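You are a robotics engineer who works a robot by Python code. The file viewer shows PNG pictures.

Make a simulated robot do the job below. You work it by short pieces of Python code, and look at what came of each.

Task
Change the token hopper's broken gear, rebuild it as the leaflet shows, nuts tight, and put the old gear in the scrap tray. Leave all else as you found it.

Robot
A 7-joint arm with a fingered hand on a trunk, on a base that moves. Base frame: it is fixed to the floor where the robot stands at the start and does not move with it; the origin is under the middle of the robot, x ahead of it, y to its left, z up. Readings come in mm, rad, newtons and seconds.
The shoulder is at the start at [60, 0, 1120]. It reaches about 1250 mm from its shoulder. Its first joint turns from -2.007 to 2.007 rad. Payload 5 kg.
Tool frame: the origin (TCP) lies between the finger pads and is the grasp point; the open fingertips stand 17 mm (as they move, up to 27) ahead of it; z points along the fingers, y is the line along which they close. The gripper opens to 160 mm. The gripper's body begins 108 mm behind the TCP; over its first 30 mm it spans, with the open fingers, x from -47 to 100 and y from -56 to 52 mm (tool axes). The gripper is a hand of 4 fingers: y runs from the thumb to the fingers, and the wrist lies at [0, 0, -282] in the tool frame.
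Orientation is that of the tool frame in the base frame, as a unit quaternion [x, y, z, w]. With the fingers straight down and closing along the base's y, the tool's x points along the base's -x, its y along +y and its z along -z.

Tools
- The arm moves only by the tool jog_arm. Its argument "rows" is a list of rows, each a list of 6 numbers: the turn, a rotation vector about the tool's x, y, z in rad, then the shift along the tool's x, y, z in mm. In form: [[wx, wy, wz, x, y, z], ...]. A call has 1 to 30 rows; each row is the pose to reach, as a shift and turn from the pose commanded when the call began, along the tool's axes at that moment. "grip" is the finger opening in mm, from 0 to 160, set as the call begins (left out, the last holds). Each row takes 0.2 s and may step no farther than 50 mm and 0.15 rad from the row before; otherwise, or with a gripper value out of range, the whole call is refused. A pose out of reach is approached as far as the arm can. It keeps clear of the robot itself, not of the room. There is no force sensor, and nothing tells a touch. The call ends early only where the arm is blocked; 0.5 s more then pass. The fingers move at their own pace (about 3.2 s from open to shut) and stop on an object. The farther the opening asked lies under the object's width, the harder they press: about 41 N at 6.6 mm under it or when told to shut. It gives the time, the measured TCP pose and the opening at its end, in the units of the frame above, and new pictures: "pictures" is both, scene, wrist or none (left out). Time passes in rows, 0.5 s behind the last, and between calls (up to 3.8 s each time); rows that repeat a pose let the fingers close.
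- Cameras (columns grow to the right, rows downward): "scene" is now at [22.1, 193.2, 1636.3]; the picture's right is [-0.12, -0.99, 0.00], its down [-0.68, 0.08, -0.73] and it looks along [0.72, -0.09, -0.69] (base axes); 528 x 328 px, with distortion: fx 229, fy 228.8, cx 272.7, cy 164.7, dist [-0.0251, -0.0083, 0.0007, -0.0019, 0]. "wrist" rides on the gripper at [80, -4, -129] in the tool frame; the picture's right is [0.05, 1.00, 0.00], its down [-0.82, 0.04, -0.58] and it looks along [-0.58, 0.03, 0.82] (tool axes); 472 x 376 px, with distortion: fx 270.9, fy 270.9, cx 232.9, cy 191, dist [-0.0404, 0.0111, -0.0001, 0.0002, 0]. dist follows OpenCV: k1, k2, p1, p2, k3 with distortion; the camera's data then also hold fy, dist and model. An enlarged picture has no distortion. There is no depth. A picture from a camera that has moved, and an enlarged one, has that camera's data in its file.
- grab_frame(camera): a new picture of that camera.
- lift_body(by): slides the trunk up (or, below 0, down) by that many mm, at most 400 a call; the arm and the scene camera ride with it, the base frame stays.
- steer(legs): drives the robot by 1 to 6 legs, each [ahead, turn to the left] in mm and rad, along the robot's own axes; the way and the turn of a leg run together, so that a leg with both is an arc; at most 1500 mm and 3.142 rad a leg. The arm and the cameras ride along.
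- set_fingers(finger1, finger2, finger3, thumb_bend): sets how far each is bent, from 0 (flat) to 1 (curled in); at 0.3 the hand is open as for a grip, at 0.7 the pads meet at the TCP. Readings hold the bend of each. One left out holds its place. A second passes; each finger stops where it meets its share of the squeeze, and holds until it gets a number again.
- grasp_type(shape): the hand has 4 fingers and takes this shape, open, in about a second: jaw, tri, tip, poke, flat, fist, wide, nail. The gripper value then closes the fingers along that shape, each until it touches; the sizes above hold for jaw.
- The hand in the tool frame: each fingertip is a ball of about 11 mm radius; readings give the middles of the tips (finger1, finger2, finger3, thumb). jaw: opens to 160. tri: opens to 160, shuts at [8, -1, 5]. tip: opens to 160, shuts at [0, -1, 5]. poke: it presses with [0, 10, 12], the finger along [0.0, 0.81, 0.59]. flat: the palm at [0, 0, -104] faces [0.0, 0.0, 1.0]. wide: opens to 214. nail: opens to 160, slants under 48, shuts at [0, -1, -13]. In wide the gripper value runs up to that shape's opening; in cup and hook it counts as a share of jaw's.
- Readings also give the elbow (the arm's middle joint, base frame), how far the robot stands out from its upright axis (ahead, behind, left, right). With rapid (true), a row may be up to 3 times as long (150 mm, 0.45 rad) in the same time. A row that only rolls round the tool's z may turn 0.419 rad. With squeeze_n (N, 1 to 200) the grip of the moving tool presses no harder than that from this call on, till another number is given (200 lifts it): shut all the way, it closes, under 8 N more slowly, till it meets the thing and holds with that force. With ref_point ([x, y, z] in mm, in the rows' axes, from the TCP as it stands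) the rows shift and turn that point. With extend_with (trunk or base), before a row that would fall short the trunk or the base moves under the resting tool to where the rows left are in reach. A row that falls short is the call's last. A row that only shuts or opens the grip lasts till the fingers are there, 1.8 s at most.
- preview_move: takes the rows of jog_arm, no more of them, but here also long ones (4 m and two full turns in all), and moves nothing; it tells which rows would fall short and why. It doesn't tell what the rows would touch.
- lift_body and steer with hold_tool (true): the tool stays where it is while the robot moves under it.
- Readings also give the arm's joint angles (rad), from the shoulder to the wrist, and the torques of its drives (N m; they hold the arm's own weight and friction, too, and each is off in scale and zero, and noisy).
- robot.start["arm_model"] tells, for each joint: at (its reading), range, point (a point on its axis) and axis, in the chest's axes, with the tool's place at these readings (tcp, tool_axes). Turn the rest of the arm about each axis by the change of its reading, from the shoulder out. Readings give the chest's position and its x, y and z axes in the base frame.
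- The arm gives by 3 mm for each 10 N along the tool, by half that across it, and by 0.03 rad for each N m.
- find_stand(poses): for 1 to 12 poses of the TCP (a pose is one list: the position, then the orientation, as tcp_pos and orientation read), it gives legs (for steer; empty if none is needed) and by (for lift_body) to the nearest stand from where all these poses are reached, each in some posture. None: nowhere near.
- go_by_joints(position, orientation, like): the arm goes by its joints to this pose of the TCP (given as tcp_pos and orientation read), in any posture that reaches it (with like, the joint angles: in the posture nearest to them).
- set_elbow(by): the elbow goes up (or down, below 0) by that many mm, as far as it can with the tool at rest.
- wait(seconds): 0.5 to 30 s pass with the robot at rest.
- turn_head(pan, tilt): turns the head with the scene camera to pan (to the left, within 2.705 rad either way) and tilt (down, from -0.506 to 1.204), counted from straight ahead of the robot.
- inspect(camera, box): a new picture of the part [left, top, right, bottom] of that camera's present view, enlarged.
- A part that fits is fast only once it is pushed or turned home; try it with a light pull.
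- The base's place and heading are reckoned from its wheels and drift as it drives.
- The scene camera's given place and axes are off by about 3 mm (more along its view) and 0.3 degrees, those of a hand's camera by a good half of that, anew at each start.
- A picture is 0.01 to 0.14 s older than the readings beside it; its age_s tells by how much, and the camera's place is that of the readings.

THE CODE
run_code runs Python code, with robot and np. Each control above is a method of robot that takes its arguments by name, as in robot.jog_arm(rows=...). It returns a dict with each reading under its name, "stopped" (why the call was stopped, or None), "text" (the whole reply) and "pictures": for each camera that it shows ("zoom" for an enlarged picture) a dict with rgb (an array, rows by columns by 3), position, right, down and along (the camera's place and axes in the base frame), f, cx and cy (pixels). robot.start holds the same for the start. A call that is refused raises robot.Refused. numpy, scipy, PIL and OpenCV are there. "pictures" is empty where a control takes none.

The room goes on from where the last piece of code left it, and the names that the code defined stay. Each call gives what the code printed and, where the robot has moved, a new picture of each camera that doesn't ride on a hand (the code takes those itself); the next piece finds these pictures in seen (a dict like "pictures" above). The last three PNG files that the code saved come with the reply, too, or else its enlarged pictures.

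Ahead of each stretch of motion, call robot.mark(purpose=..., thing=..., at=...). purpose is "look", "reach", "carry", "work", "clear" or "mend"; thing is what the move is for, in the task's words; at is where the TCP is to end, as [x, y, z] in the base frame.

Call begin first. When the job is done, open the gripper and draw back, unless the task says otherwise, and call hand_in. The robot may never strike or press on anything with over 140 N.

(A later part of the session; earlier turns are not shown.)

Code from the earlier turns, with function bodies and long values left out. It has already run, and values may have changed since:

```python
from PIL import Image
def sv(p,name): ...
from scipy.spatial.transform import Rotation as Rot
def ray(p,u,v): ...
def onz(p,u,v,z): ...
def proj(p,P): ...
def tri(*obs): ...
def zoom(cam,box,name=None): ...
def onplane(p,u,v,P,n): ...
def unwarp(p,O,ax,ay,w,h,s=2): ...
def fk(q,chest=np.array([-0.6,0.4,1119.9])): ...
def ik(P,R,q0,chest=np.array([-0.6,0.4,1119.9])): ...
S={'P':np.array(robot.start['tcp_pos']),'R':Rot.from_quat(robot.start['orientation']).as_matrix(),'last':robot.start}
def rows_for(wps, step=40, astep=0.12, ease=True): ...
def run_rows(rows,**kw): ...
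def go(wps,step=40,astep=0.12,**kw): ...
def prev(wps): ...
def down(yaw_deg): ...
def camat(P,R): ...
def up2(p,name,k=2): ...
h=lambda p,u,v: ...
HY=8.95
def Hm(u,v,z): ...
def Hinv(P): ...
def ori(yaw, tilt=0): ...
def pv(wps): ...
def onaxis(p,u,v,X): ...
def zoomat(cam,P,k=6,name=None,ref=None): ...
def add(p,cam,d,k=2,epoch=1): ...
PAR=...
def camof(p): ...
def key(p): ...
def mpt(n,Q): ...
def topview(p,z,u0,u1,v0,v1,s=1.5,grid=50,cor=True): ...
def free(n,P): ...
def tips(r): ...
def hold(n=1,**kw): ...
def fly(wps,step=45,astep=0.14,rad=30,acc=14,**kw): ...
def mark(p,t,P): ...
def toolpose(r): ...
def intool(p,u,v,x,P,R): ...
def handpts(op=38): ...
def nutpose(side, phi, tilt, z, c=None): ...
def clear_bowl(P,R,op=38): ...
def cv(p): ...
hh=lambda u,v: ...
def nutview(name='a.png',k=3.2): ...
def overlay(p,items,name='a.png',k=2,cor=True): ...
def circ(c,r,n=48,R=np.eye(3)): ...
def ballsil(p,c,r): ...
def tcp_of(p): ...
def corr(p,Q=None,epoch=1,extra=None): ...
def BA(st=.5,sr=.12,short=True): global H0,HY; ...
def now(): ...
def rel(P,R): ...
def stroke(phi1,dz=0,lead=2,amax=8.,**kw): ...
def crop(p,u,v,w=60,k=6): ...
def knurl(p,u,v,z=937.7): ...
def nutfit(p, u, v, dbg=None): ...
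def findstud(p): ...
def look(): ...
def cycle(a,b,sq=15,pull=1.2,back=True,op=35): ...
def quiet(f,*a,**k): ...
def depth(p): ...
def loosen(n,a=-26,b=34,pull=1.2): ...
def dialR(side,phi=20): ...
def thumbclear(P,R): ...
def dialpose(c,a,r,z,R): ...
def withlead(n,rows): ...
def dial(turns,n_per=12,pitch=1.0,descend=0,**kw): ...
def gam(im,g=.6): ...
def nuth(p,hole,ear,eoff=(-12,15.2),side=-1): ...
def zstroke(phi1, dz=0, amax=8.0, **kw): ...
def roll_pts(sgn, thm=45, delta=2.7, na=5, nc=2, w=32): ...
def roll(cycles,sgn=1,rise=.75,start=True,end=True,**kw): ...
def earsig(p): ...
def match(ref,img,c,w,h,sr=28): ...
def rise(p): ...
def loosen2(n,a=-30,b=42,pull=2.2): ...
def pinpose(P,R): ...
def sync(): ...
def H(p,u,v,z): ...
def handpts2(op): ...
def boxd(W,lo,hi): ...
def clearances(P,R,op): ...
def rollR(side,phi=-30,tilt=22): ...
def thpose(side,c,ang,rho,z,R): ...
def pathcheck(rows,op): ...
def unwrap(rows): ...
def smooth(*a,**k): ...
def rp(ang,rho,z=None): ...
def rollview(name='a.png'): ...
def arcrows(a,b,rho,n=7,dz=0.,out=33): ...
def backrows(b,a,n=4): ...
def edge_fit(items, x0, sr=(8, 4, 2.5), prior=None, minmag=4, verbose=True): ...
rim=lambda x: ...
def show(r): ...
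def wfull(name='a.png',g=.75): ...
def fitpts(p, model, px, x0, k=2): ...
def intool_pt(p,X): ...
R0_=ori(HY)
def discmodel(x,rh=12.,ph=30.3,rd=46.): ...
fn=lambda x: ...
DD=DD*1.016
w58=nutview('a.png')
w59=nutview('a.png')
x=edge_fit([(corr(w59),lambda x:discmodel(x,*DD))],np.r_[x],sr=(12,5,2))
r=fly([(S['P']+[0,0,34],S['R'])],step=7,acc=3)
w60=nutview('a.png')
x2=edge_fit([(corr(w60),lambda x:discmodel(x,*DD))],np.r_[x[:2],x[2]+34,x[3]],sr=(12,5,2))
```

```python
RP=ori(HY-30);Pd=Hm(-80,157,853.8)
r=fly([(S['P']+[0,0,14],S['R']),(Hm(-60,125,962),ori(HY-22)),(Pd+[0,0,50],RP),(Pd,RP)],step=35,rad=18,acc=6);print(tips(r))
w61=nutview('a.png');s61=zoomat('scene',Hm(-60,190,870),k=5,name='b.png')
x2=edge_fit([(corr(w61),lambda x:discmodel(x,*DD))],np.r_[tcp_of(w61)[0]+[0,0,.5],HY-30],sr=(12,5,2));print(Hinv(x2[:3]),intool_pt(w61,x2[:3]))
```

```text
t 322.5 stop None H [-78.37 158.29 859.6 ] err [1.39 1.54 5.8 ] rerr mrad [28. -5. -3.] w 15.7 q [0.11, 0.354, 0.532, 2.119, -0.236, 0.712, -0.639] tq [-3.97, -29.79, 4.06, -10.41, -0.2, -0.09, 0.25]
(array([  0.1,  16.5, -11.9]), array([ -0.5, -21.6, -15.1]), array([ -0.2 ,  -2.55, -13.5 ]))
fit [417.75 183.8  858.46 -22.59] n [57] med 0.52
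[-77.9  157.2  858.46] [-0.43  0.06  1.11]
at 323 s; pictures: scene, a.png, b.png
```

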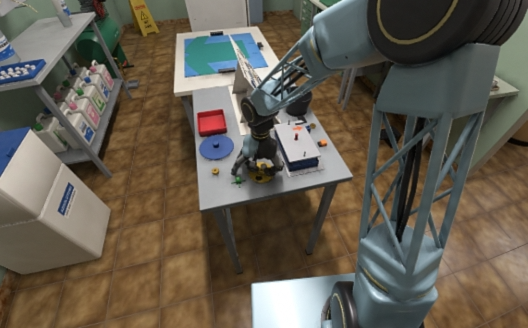

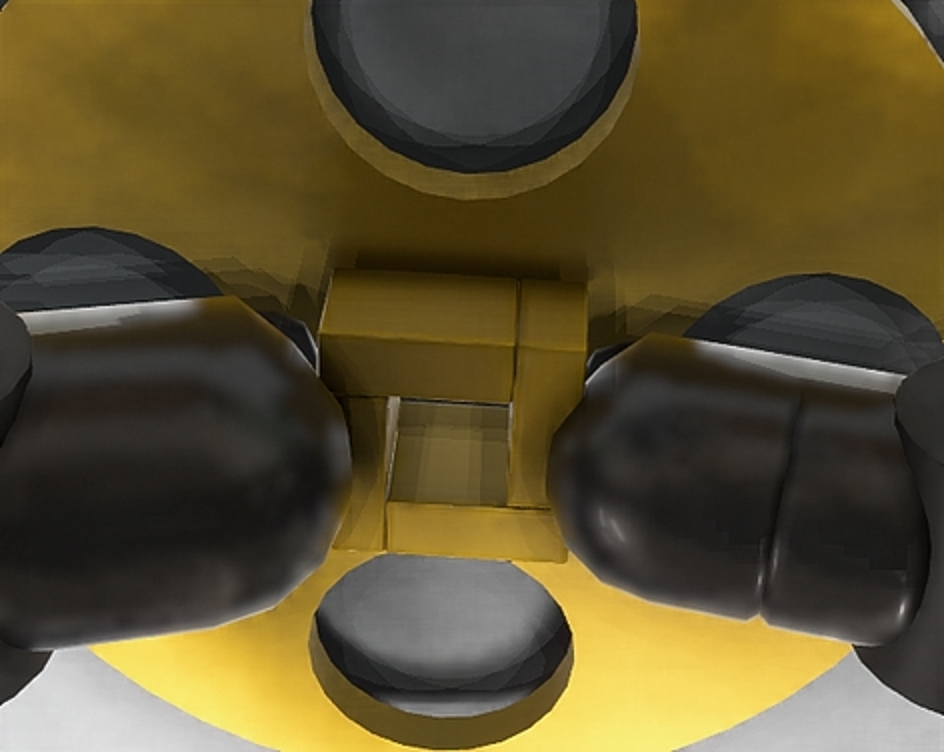

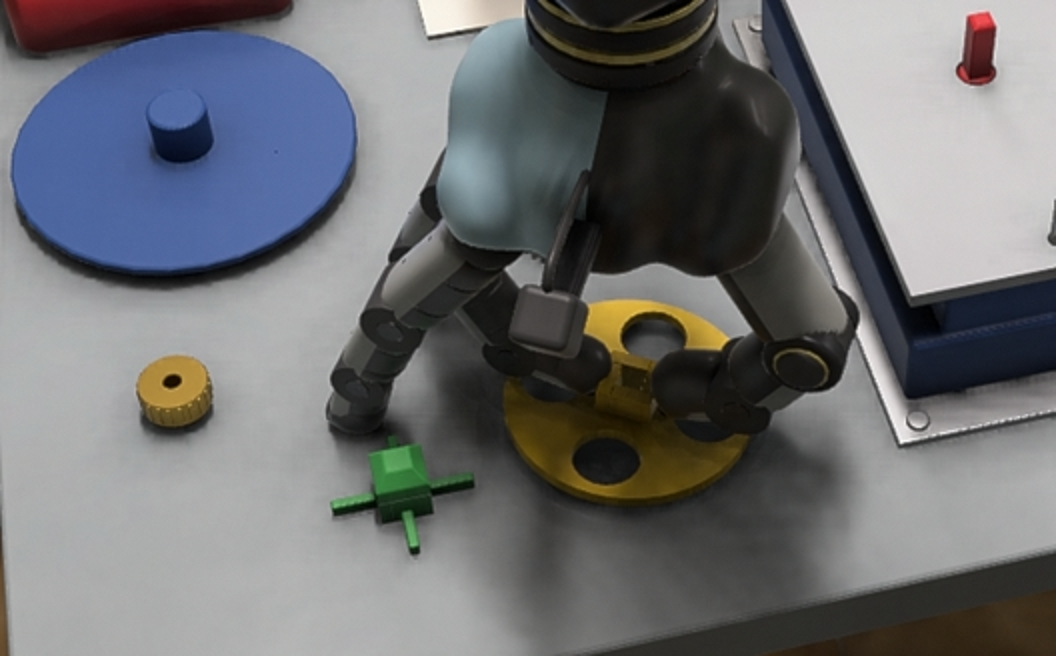

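```python
RP2=RP@Rot.from_euler('x',-4,degrees=True).as_matrix()
r=go([(Pd+[0,0,0.5],RP2)],astep=.03)
mark('clear','yellow disc',S['P']+[0,0,60])
r=hold(2,grip=30);print(r['fingertips']);DISCPARK=(S['P'].copy(),S['R'].copy())
w62=nutview('a.png')
x2=edge_fit([(corr(w62),lambda x:discmodel(x,*DD))],np.r_[tcp_of(w62)[0]+[0,0,.5],HY-30],sr=(12,5,2));print(Hinv(x2[:3]),intool_pt(w62,x2[:3]))
```

```text
t 323.5 stop None H [-78.87 159.59 856.4 ] err [0.69 2.74 2.1 ] rerr mrad [ 8.  3. -6.] w 15.6 q [0.154, 0.347, 0.555, 2.145, -0.195, 0.66, -0.689] tq [-1.49, -34.88, 2.84, -14.65, -0.27, -0.07, 0.29]
t 325.3 stop None H [-79.23 159.25 856.1 ] err [0.39 2.34 1.8 ] rerr mrad [ 5.  8. -4.] w 29.8 q [0.148, 0.349, 0.552, 2.143, -0.201, 0.665, -0.684] tq [-1.53, -36.26, 3.45, -16.02, -0.04, -0.22, 0.23]
[[30.2, 124.0, -13.7], [0.3, 24.9, -11.9], [-30.1, 121.4, -12.4], [0.4, -28.1, -13.9]]
fit [414.21 182.03 856.   -20.8 ] n [103] med 0.31
[-81.68 156.03 856.  ] [ 0.57 -1.35  0.56]
at 325 s; pictures: scene, a.png
```

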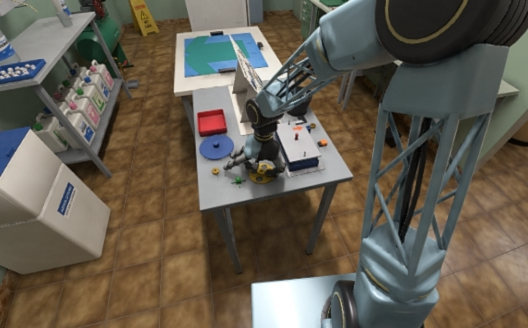

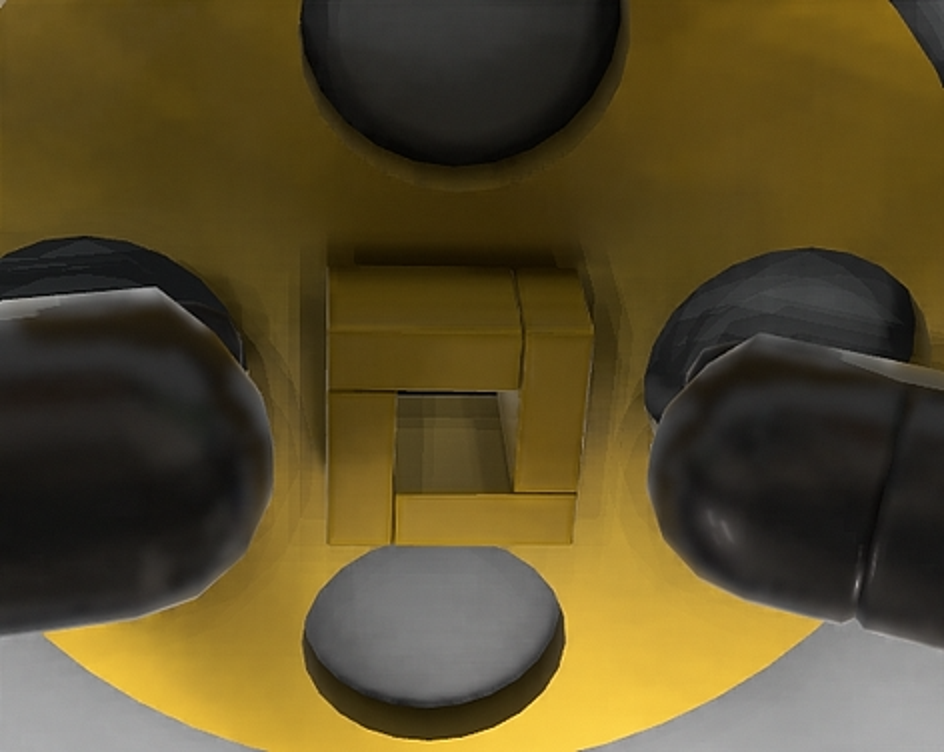

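```python
DISCP=x2.copy()
mark('reach','deck plate',Hm(0,0,915))
r=fly([(S['P']+[0,0,80],S['R']),(Hm(-30,70,985),ori(HY-10)),(Hm(0,0,985),R0_)],step=42,rad=25,acc=10,grip=44)
r=robot.grasp_type(shape='jaw');S['last']=r;show(r)
w63=wfull('a.png');s63=zoomat('scene',Hm(0,0,930),k=5,name='b.png')
```

```text
t 327.8 stop None H [  1.    1.4 985.7] err [0.76 1.55 0.7 ] rerr mrad [ 8.  3. -3.] w 46.8 q [0.433, 0.347, 0.621, 1.812, -0.222, 1.058, -1.464] tq [-2.61, -40.64, 3.08, -19.98, -0.26, -0.03, 0.36]
t 328.7 stop None H [  1.    1.4 985.7] err [0.76 1.55 0.7 ] rerr mrad [ 4.  2. -5.] w 158.5 q [0.431, 0.346, 0.621, 1.813, -0.223, 1.056, -1.461] tq [-0.79, -39.53, 4.27, -20.74, -0.21, -0.05, 0.36]
at 329 s; pictures: scene, a.png, b.png
```

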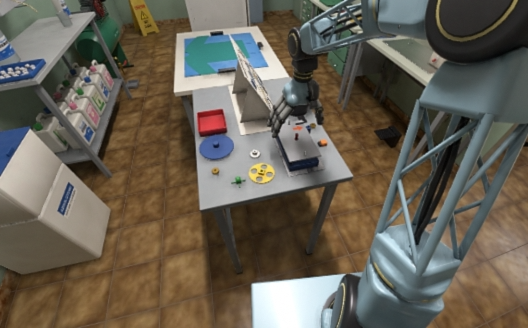

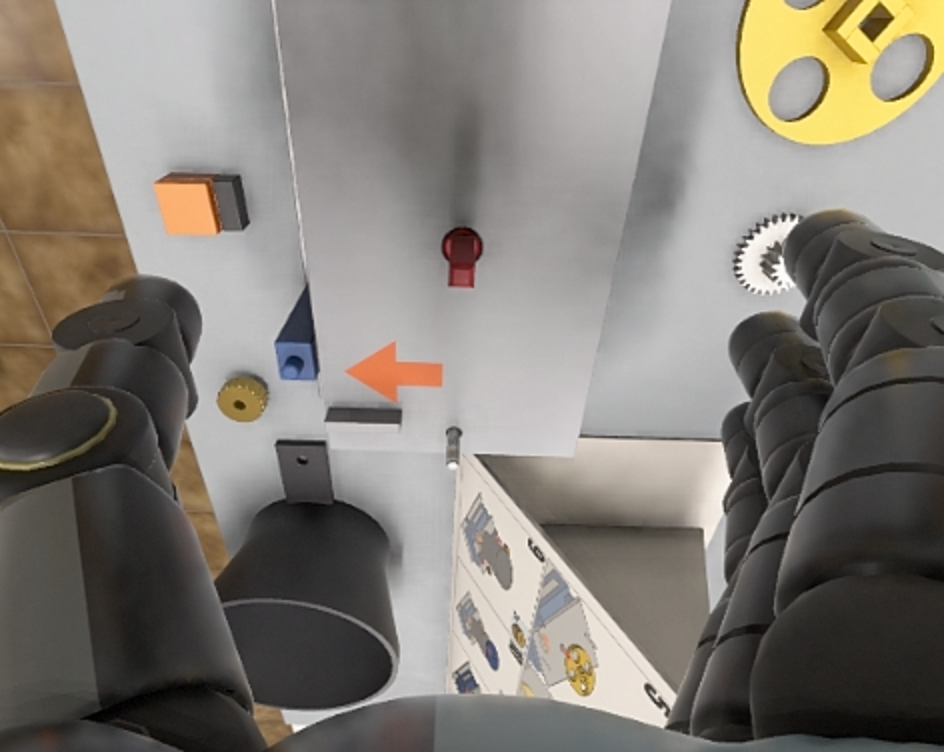

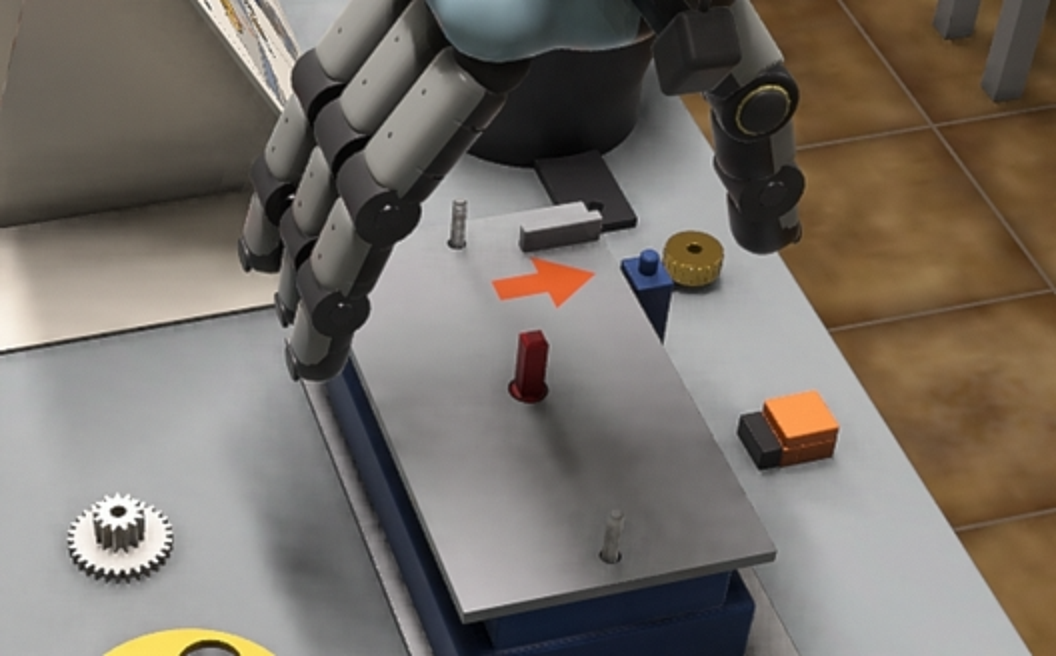

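```python
S['R']=Rot.from_rotvec(np.array([6,2.5,-5])/1000).as_matrix()@S['R'];S['P']=S['P']+[0.6,1.2,0.7]
r=fly([(Hm(1,0,915),R0_)],step=25,acc=9,grip=140)
r=hold(2,grip=105,squeeze_n=35);print(r['fingertips'])
w64=wfull('a.png');s64=zoomat('scene',Hm(0,0,930),k=5,name='b.png')
```

```text
t 330.2 stop None H [  2.6    0.63 916.3 ] err [1.47 0.88 1.3 ] rerr mrad [ 4. -4.  3.] w 142.1 q [0.4, 0.417, 0.588, 1.885, -0.284, 0.92, -1.421] tq [-0.7, -43.7, 5.17, -16.66, -0.02, 0.01, 0.18]
t 331.8 stop None H [  2.68   1.12 916.  ] err [1.47 1.38 1.  ] rerr mrad [ 0. -4.  1.] w 111.3 q [0.398, 0.415, 0.586, 1.887, -0.286, 0.918, -1.417] tq [-0.32, -43.75, 2.87, -17.88, -0.64, 0.05, 0.49]
[[29.7, 65.5, 6.3], [-0.2, 65.9, 5.8], [-30.2, 65.6, 5.6], [0.3, -69.6, 4.9]]
at 332 s; pictures: scene, a.png, b.png
```

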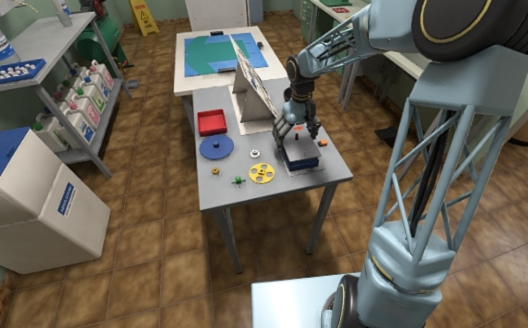

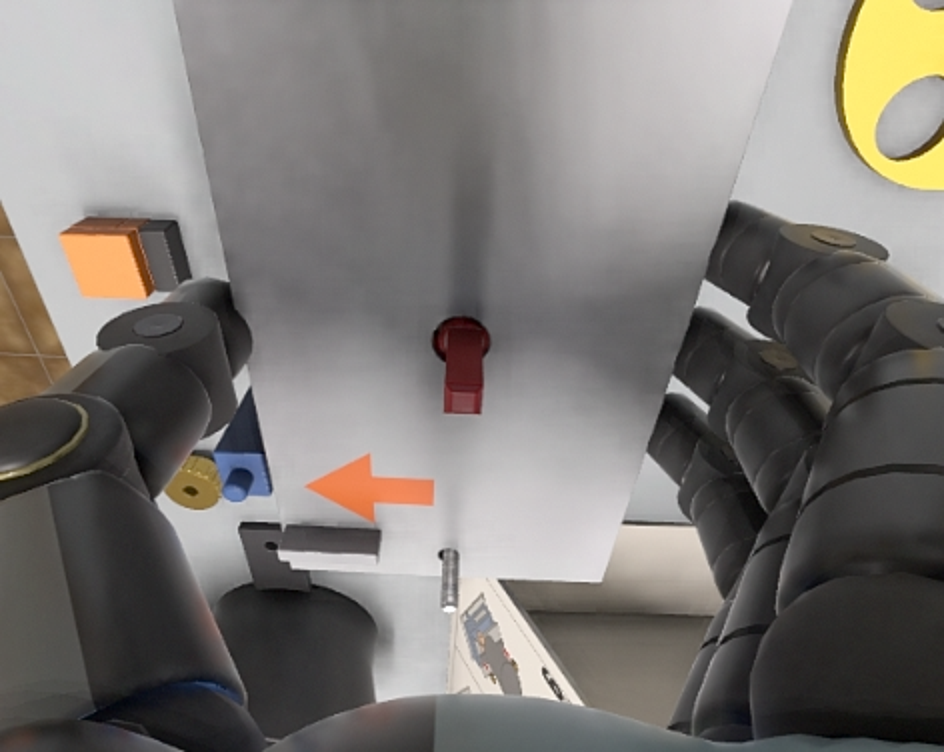

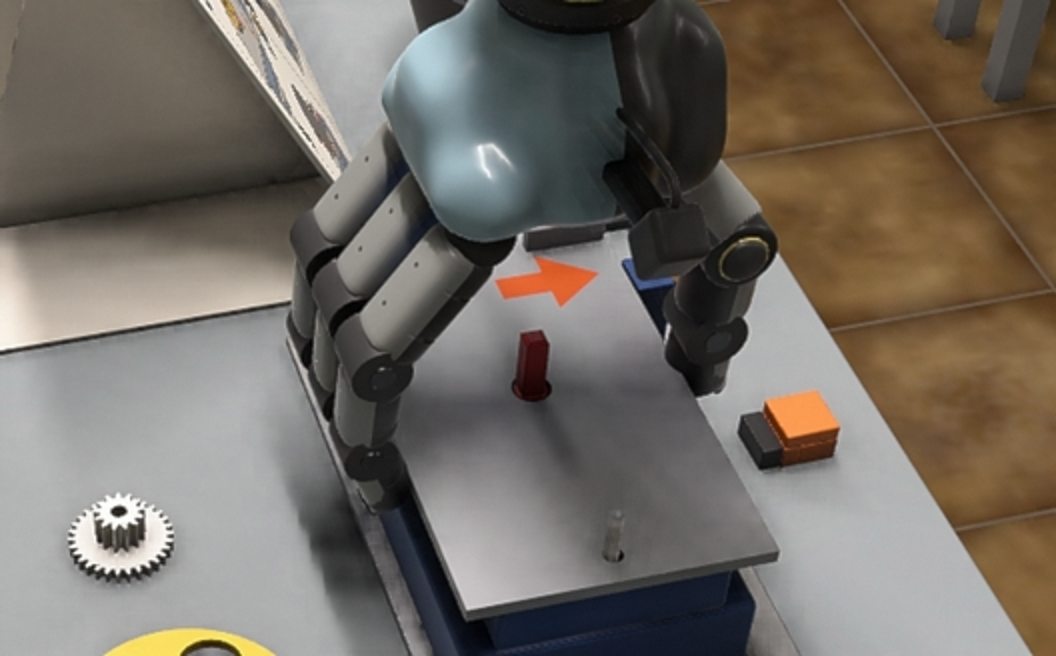

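```python
DECKGRIP=(S['P'].copy(),S['R'].copy());w64z=zoom('wrist',[175,140,300,320])
mark('carry','deck plate',Hm(262,-58,944))
r=fly([(S['P']+Hm(0,1.2,0)-Hm(0,0,0)+[0,0,6],S['R']),(S['P']+Hm(0,1.2,0)-Hm(0,0,0)+[0,0,44],S['R'])],step=8,acc=3,rad=2);print(r['fingertips'])
w65=wfull('a.png');s65=zoomat('scene',Hm(0,0,930),k=5,name='b.png')
```

```text
t 333.9 stop None H [  1.18  -0.55 960.  ] err [ 0.47 -1.7   1.  ] rerr mrad [ 2. -4.  3.] w 109.8 q [0.421, 0.367, 0.606, 1.845, -0.243, 1.0, -1.456] tq [-2.17, -41.37, 4.34, -20.92, -0.35, -0.04, 0.26]
[[29.7, 65.5, 6.3], [-0.2, 65.9, 5.8], [-30.2, 65.6, 5.6], [0.1, -70.5, 3.9]]
at 334 s; pictures: scene, a.png, b.png
```

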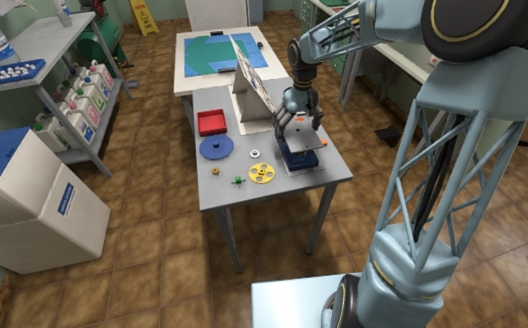

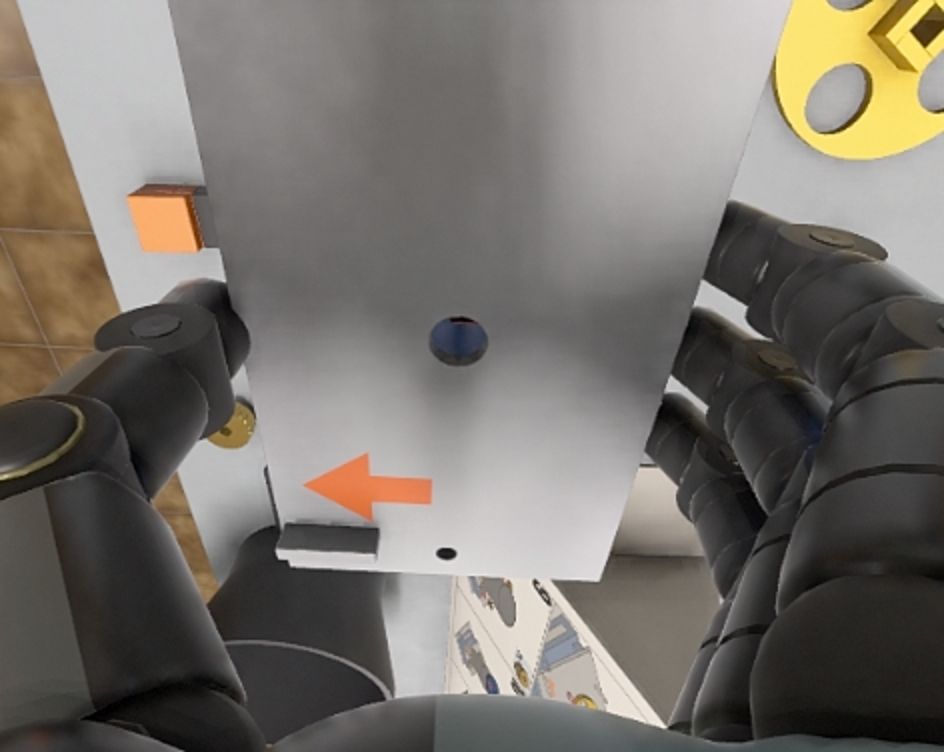

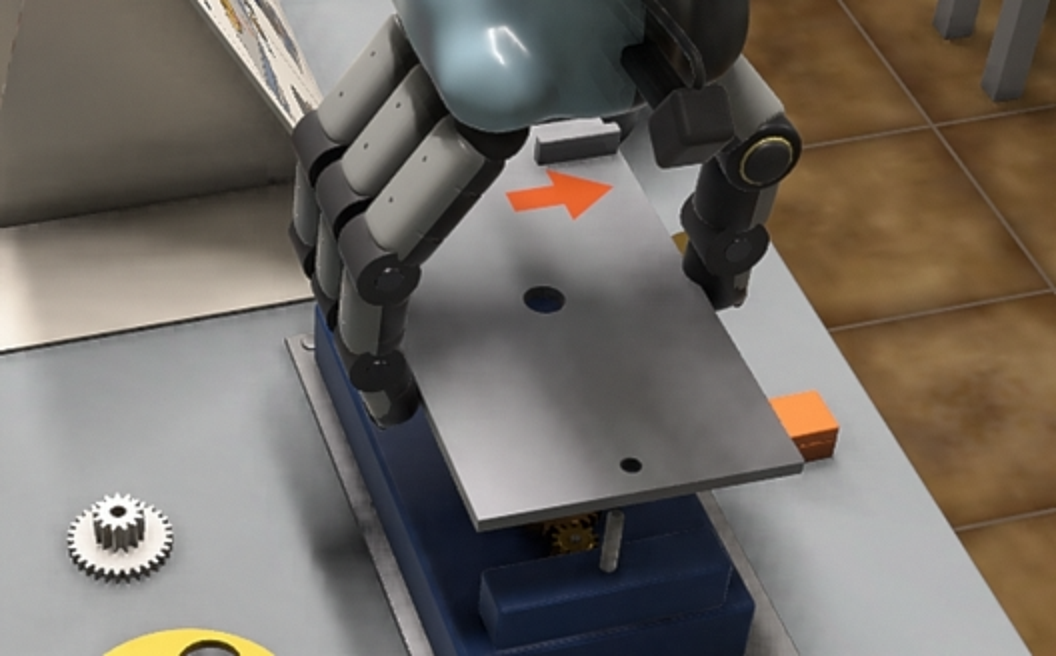

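```python
Pd=Hm(262.5,-57,947)
wps=[(Hm(15,-15,985),R0_),(Hm(100,-57,992),R0_),(Pd+[0,0,42],R0_),(Pd,R0_)]
rows=smooth(wps,step=36,rad=25,acc=6);print(len(rows),pathcheck(rows,160)['leaf'],robot.preview_move(rows=rows)['text'][:22])
r=run_rows(rows);print(r['fingertips'])
w66=wfull('a.png');s66=zoomat('scene',Hm(230,-57,930),k=5,name='b.png');s66b=zoomat('scene',Hm(-10,0,900),k=6,name='c.png')
```

```text
14 -10 every row is in reach

t 337.2 stop None H [262.66 -58.24 947.2 ] err [ 0.36 -1.2   0.2 ] rerr mrad [-4.  4.  1.] w 109.8 q [0.169, 0.918, 0.489, 0.909, -0.393, 1.393, -1.524] tq [0.3, -74.14, 7.44, -20.87, -0.18, -0.06, 0.23]
[[29.7, 65.5, 6.3], [-0.2, 65.9, 5.8], [-30.2, 65.6, 5.6], [0.1, -70.5, 3.9]]
at 337 s; pictures: scene, a.png, b.png, c.png
```

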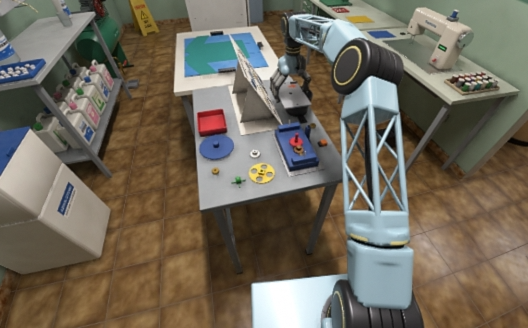

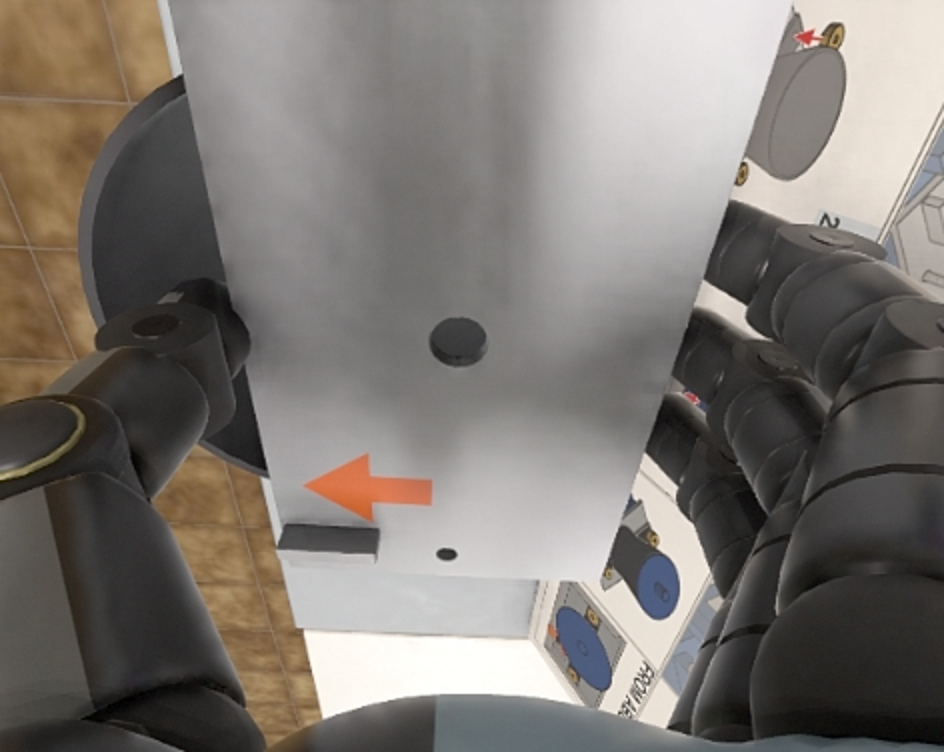

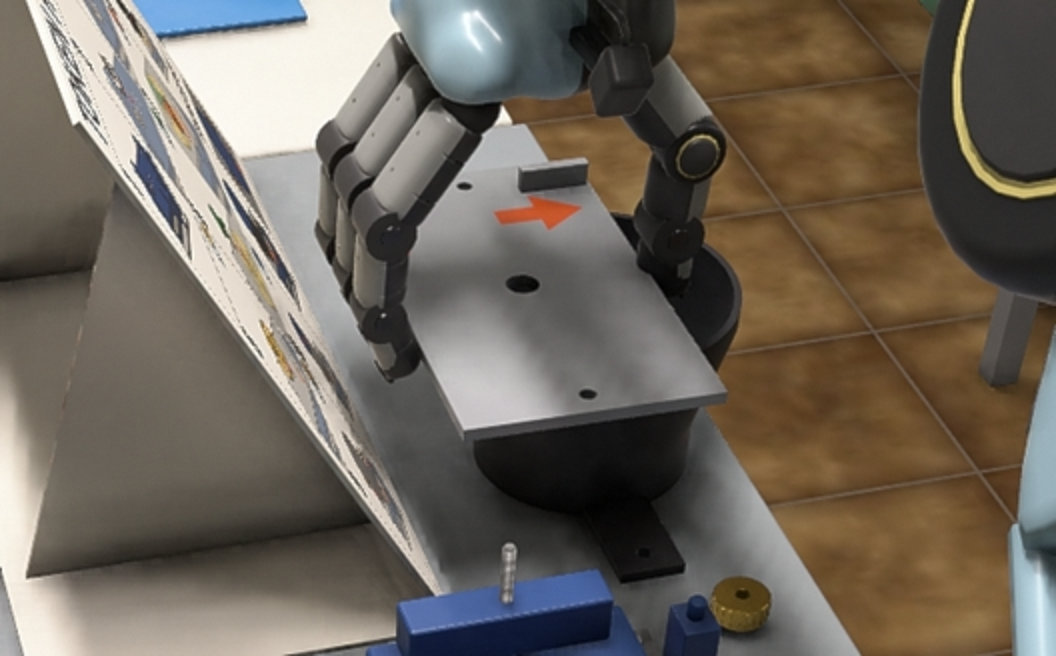

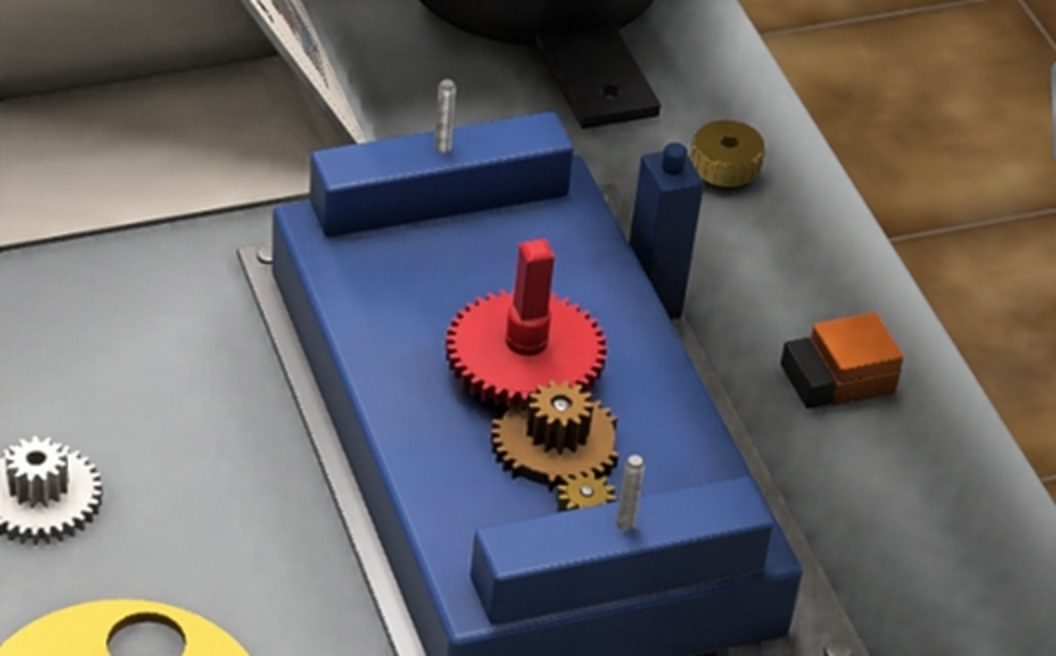

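```python
r=go([(S['P']+[0,0,-3.2],S['R'])],step=1.6)
mark('clear','deck plate',S['P']+[0,0,50])
r=hold(2,grip=133);print(r['fingertips']);DECKPARK=(S['P'].copy(),S['R'].copy())
w67=wfull('a.png');s67=zoomat('scene',Hm(230,-57,930),k=5,name='b.png')
```

```text
t 337.8 stop None H [263.08 -56.9  944.3 ] err [0.56 0.2  0.5 ] rerr mrad [-6.  1.  1.] w 109.9 q [0.171, 0.916, 0.487, 0.916, -0.393, 1.384, -1.522] tq [-0.95, -71.44, 5.65, -21.36, -0.1, -0.27, 0.42]
t 339.5 stop None H [263.27 -57.03 943.5 ] err [ 0.76  0.1  -0.3 ] rerr mrad [-4.  2.  1.] w 132.3 q [0.171, 0.916, 0.489, 0.922, -0.393, 1.382, -1.522] tq [-0.74, -70.35, 5.83, -21.01, -0.05, -0.09, 0.18]
[[30.6, 76.1, 5.7], [0.1, 77.4, 5.5], [-30.6, 77.3, 6.1], [0.2, -80.2, 3.3]]
at 340 s; pictures: scene, a.png, b.png
```

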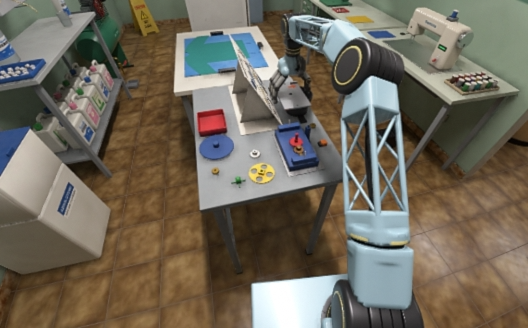

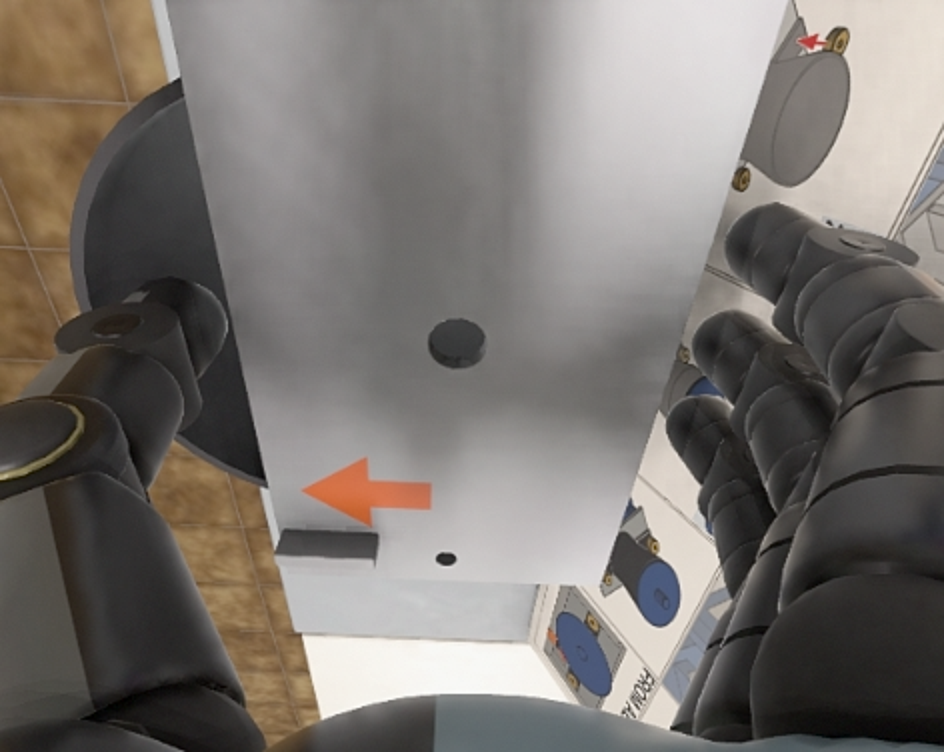

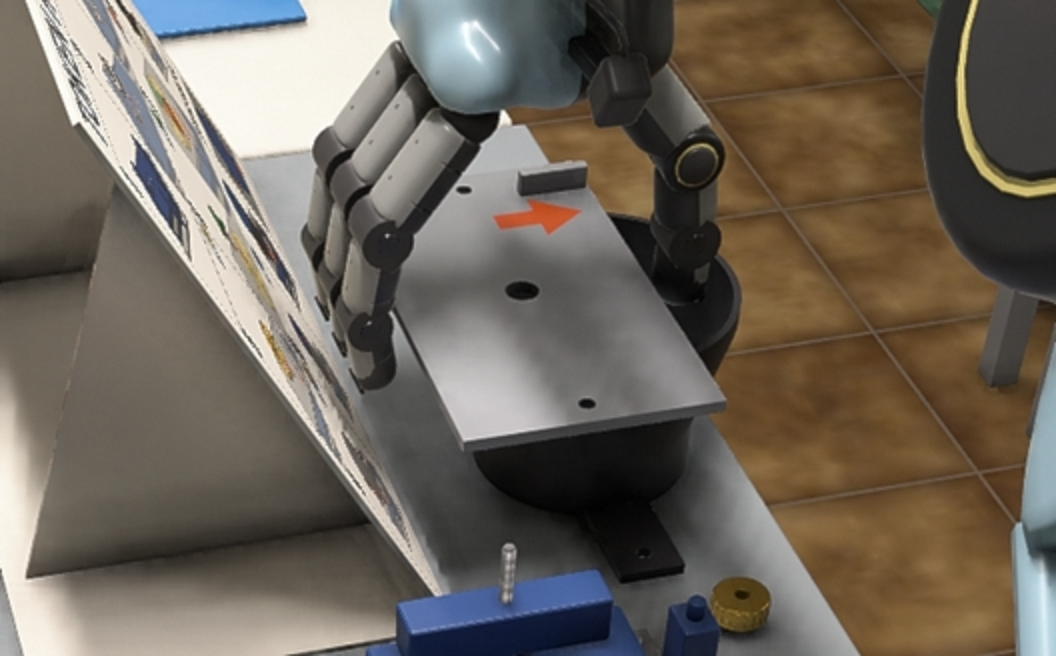

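```python
mark('reach','red gear',Hm(0,0,938))
r=fly([(S['P']+[0,0,52],S['R']),(Hm(110,-45,1000),R0_),(Hm(-12,0,992),R0_)],step=45,rad=22,acc=11)
r=robot.grasp_type(shape='tip');S['last']=r;show(r)
w68=wfull('a.png');w68a=zoomat('wrist',Hm(-20,0,900),k=2.8,name='b.png');s68=zoomat('scene',Hm(-10,0,900),k=6,name='c.png')
```

```text
t 342.2 stop None H [-12.51   0.61 991.1 ] err [-0.6   0.52 -0.9 ] rerr mrad [-6. -0.  3.] w 132.3 q [0.442, 0.312, 0.62, 1.843, -0.211, 1.052, -1.48] tq [-2.25, -37.43, 3.32, -20.14, 0.05, 0.01, 0.34]
t 343.1 stop None H [-12.12   0.55 991.2 ] err [-0.2   0.52 -0.8 ] rerr mrad [-4.  2.  3.] w 160.0 q [0.442, 0.314, 0.62, 1.84, -0.211, 1.056, -1.48] tq [-0.93, -37.64, 3.61, -20.03, -0.31, -0.1, 0.2]
at 343 s; pictures: scene, a.png, b.png, c.png
```

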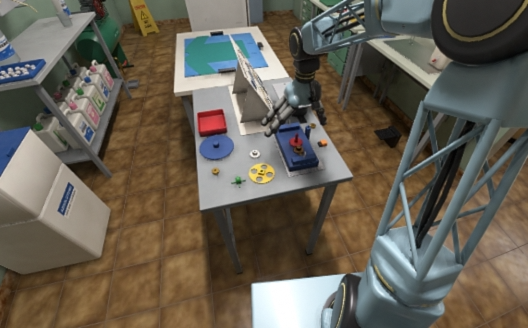

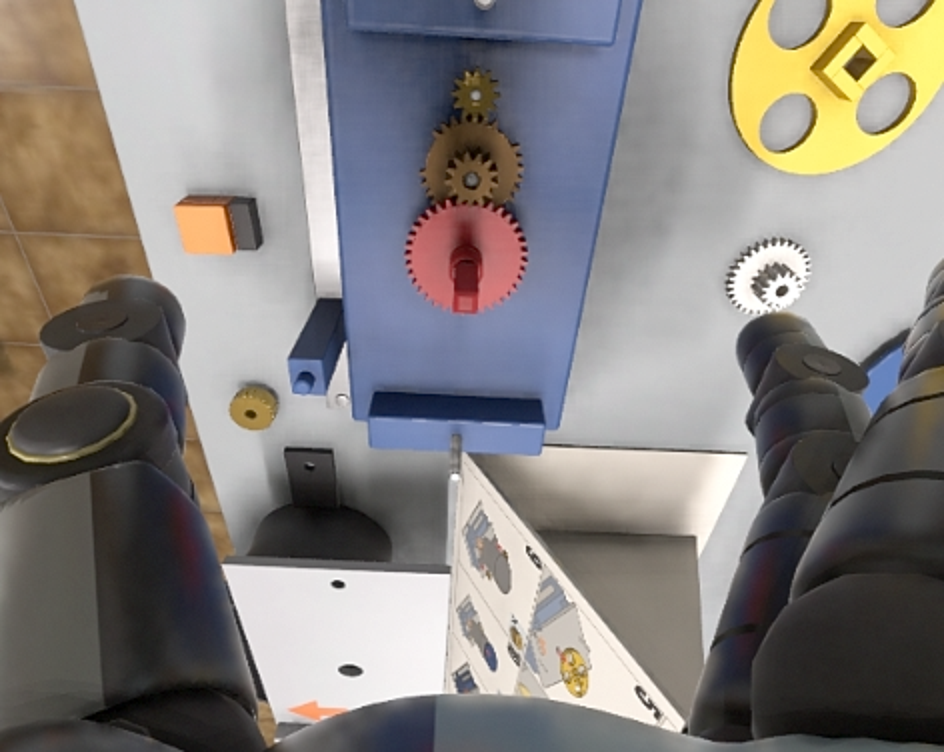

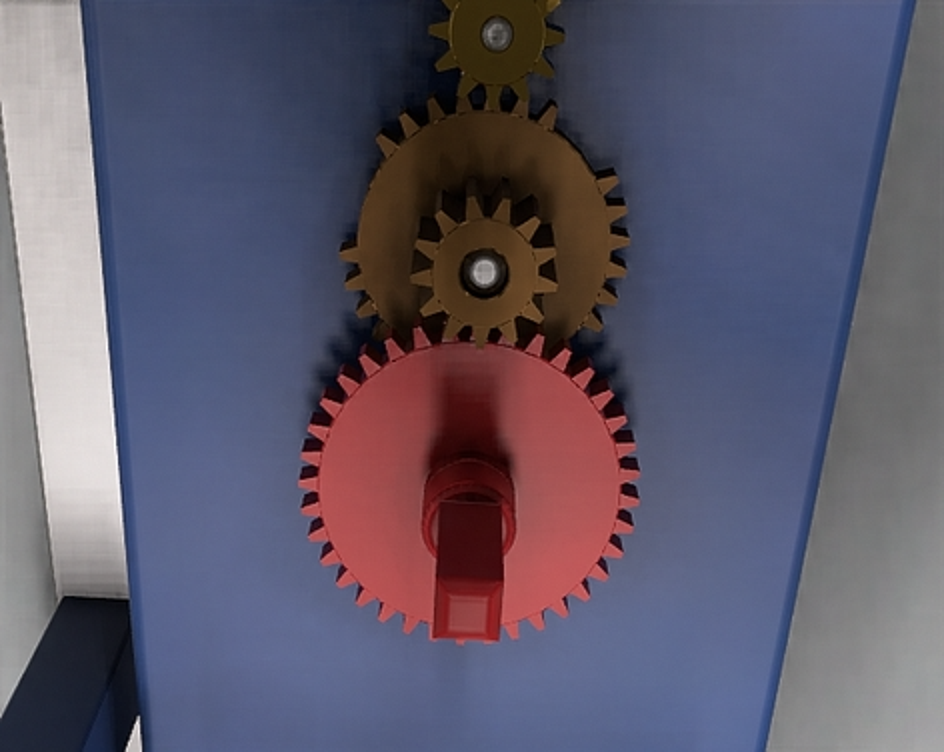

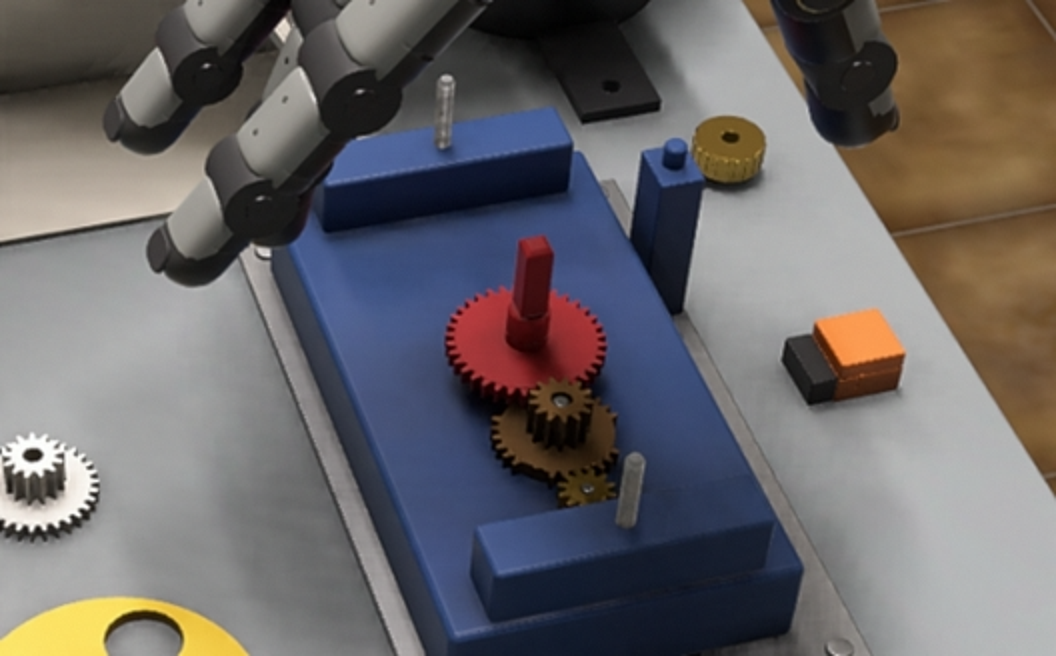

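```python
w68b=zoomat('wrist',Hm(-45,0,900),k=5);up2(w68b,'c.png')
q=corr(w68a);qs=corr(s68)
for n,a,b in[('shaft',(468,613),(535,243)),('post1',(484,272),(561,401)),('motor',(498,33),(587,489))]:
    X,e=tri((q,*hh(*a)),(qs,*hh(*b)));print(n,Hinv(X),e)
print(Hinv(onz(q,*hh(468,613),942.5)),tcp_of(w68a)[0]-S['P'])
Pg,_=pinpose(Hm(0,0,930),R0_)
rows=smooth([(Pg+[0,0,30],R0_),(Pg,R0_)],step=5.5,acc=3,rad=10);print(len(rows))
r=run_rows(rows,grip=24,squeeze_n=30);print(tips(r))
w69=nutview('a.png');print(tcp_of(w69)[0]-S['P'])
```

```text
shaft [ -2.27   0.55 945.24] [0.28, 0.28]
post1 [-35.71   0.48 907.88] [0.2, 0.2]
motor [-63.51   0.61 895.76] [0.37, 0.37]
[ -1.1    0.41 942.5 ] [-0.74 -0.83 -1.33]
12
t 346.0 stop None H [ -0.18   0.99 934.9 ] err [-0.18 -0.04 -0.1 ] rerr mrad [-4.  2.  3.] w 24.3 q [0.401, 0.393, 0.592, 1.869, -0.269, 0.96, -1.431] tq [-1.63, -41.66, 4.86, -18.05, -0.19, -0.12, 0.19]
(array([-0.2, 16.8,  5.2]), array([  0.3, -25.7,   3.2]), array([ 0.05, -4.45,  4.2 ]))
[-1.02 -1.71  0.27]
at 346 s; pictures: scene, c.png, a.png
```

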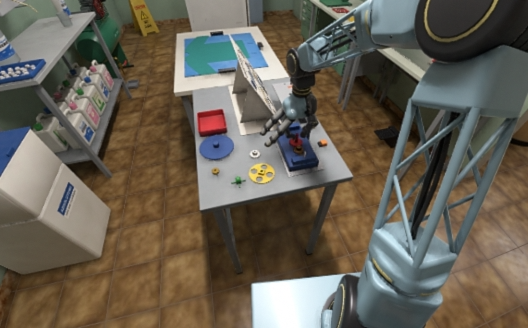

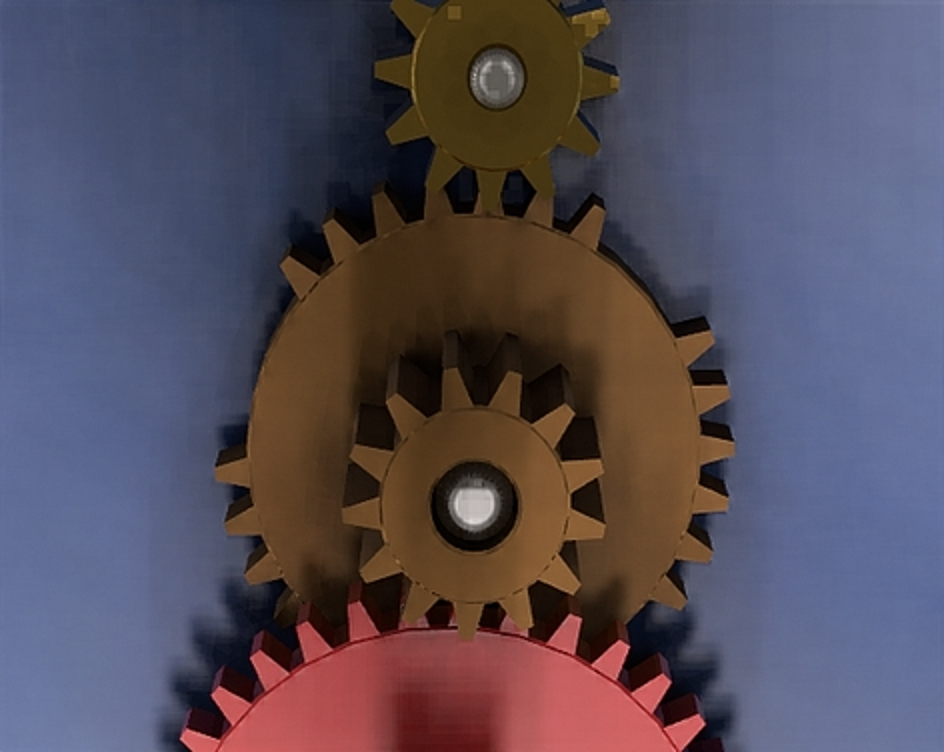

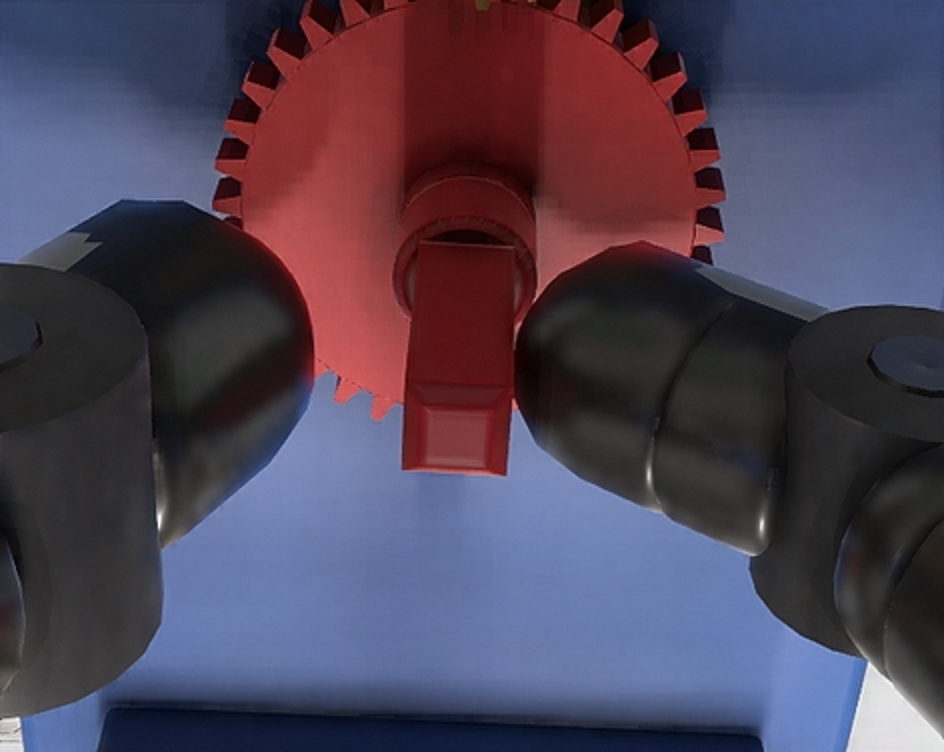

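```python
w=wfull('a.png');s=robot.grab_frame(camera='scene')['pictures']['scene']
Image.fromarray(s['rgb']).resize((1056,656),Image.BICUBIC).save('b.png')
z=nutview('c.png')
r=S['last'];print(r['gripper_width'],np.array(r['fingertips']));print(Hinv(S['P']),Hinv(now()[0]))
print(PAR.keys())
```

```text
24.3 [[ 29.7 119.7 -10.8]
 [ -0.2  16.8   5.2]
 [-30.3 124.1 -14.6]
 [  0.3 -25.7   3.2]]
[ -0.   1. 935.] [ -1.29  -0.52 935.27]
dict_keys(['x', 'y', 'yaw', 'zb', 'bl', 'bw', 'ol', 'ow', 'zo', 'dl', 'dw', 'zd', 'du', 'dv', 'da', 'su', 'zs', 'ku', 'kv', 'zk', 'wtx', 'wrx', 'wty', 'wry', 'wtz', 'wrz', 'stx', 'srx', 'sty', 'sry', 'stz', 'srz', 'ex', 'ey', 'ea', 'bv', 'gear.x', 'gear.y', 'gear.z', 'lfoot.x', 'lfoot.y', 'lfoot.z', 'k00.x', 'k00.y', 'k00.z', 'k01.x', 'k01.y', 'k01.z', 'k10.x', 'k10.y', 'k10.z', 'k11.x', 'k11.y', 'k11.z'])
at 346 s; pictures: a.png, b.png, c.png
```

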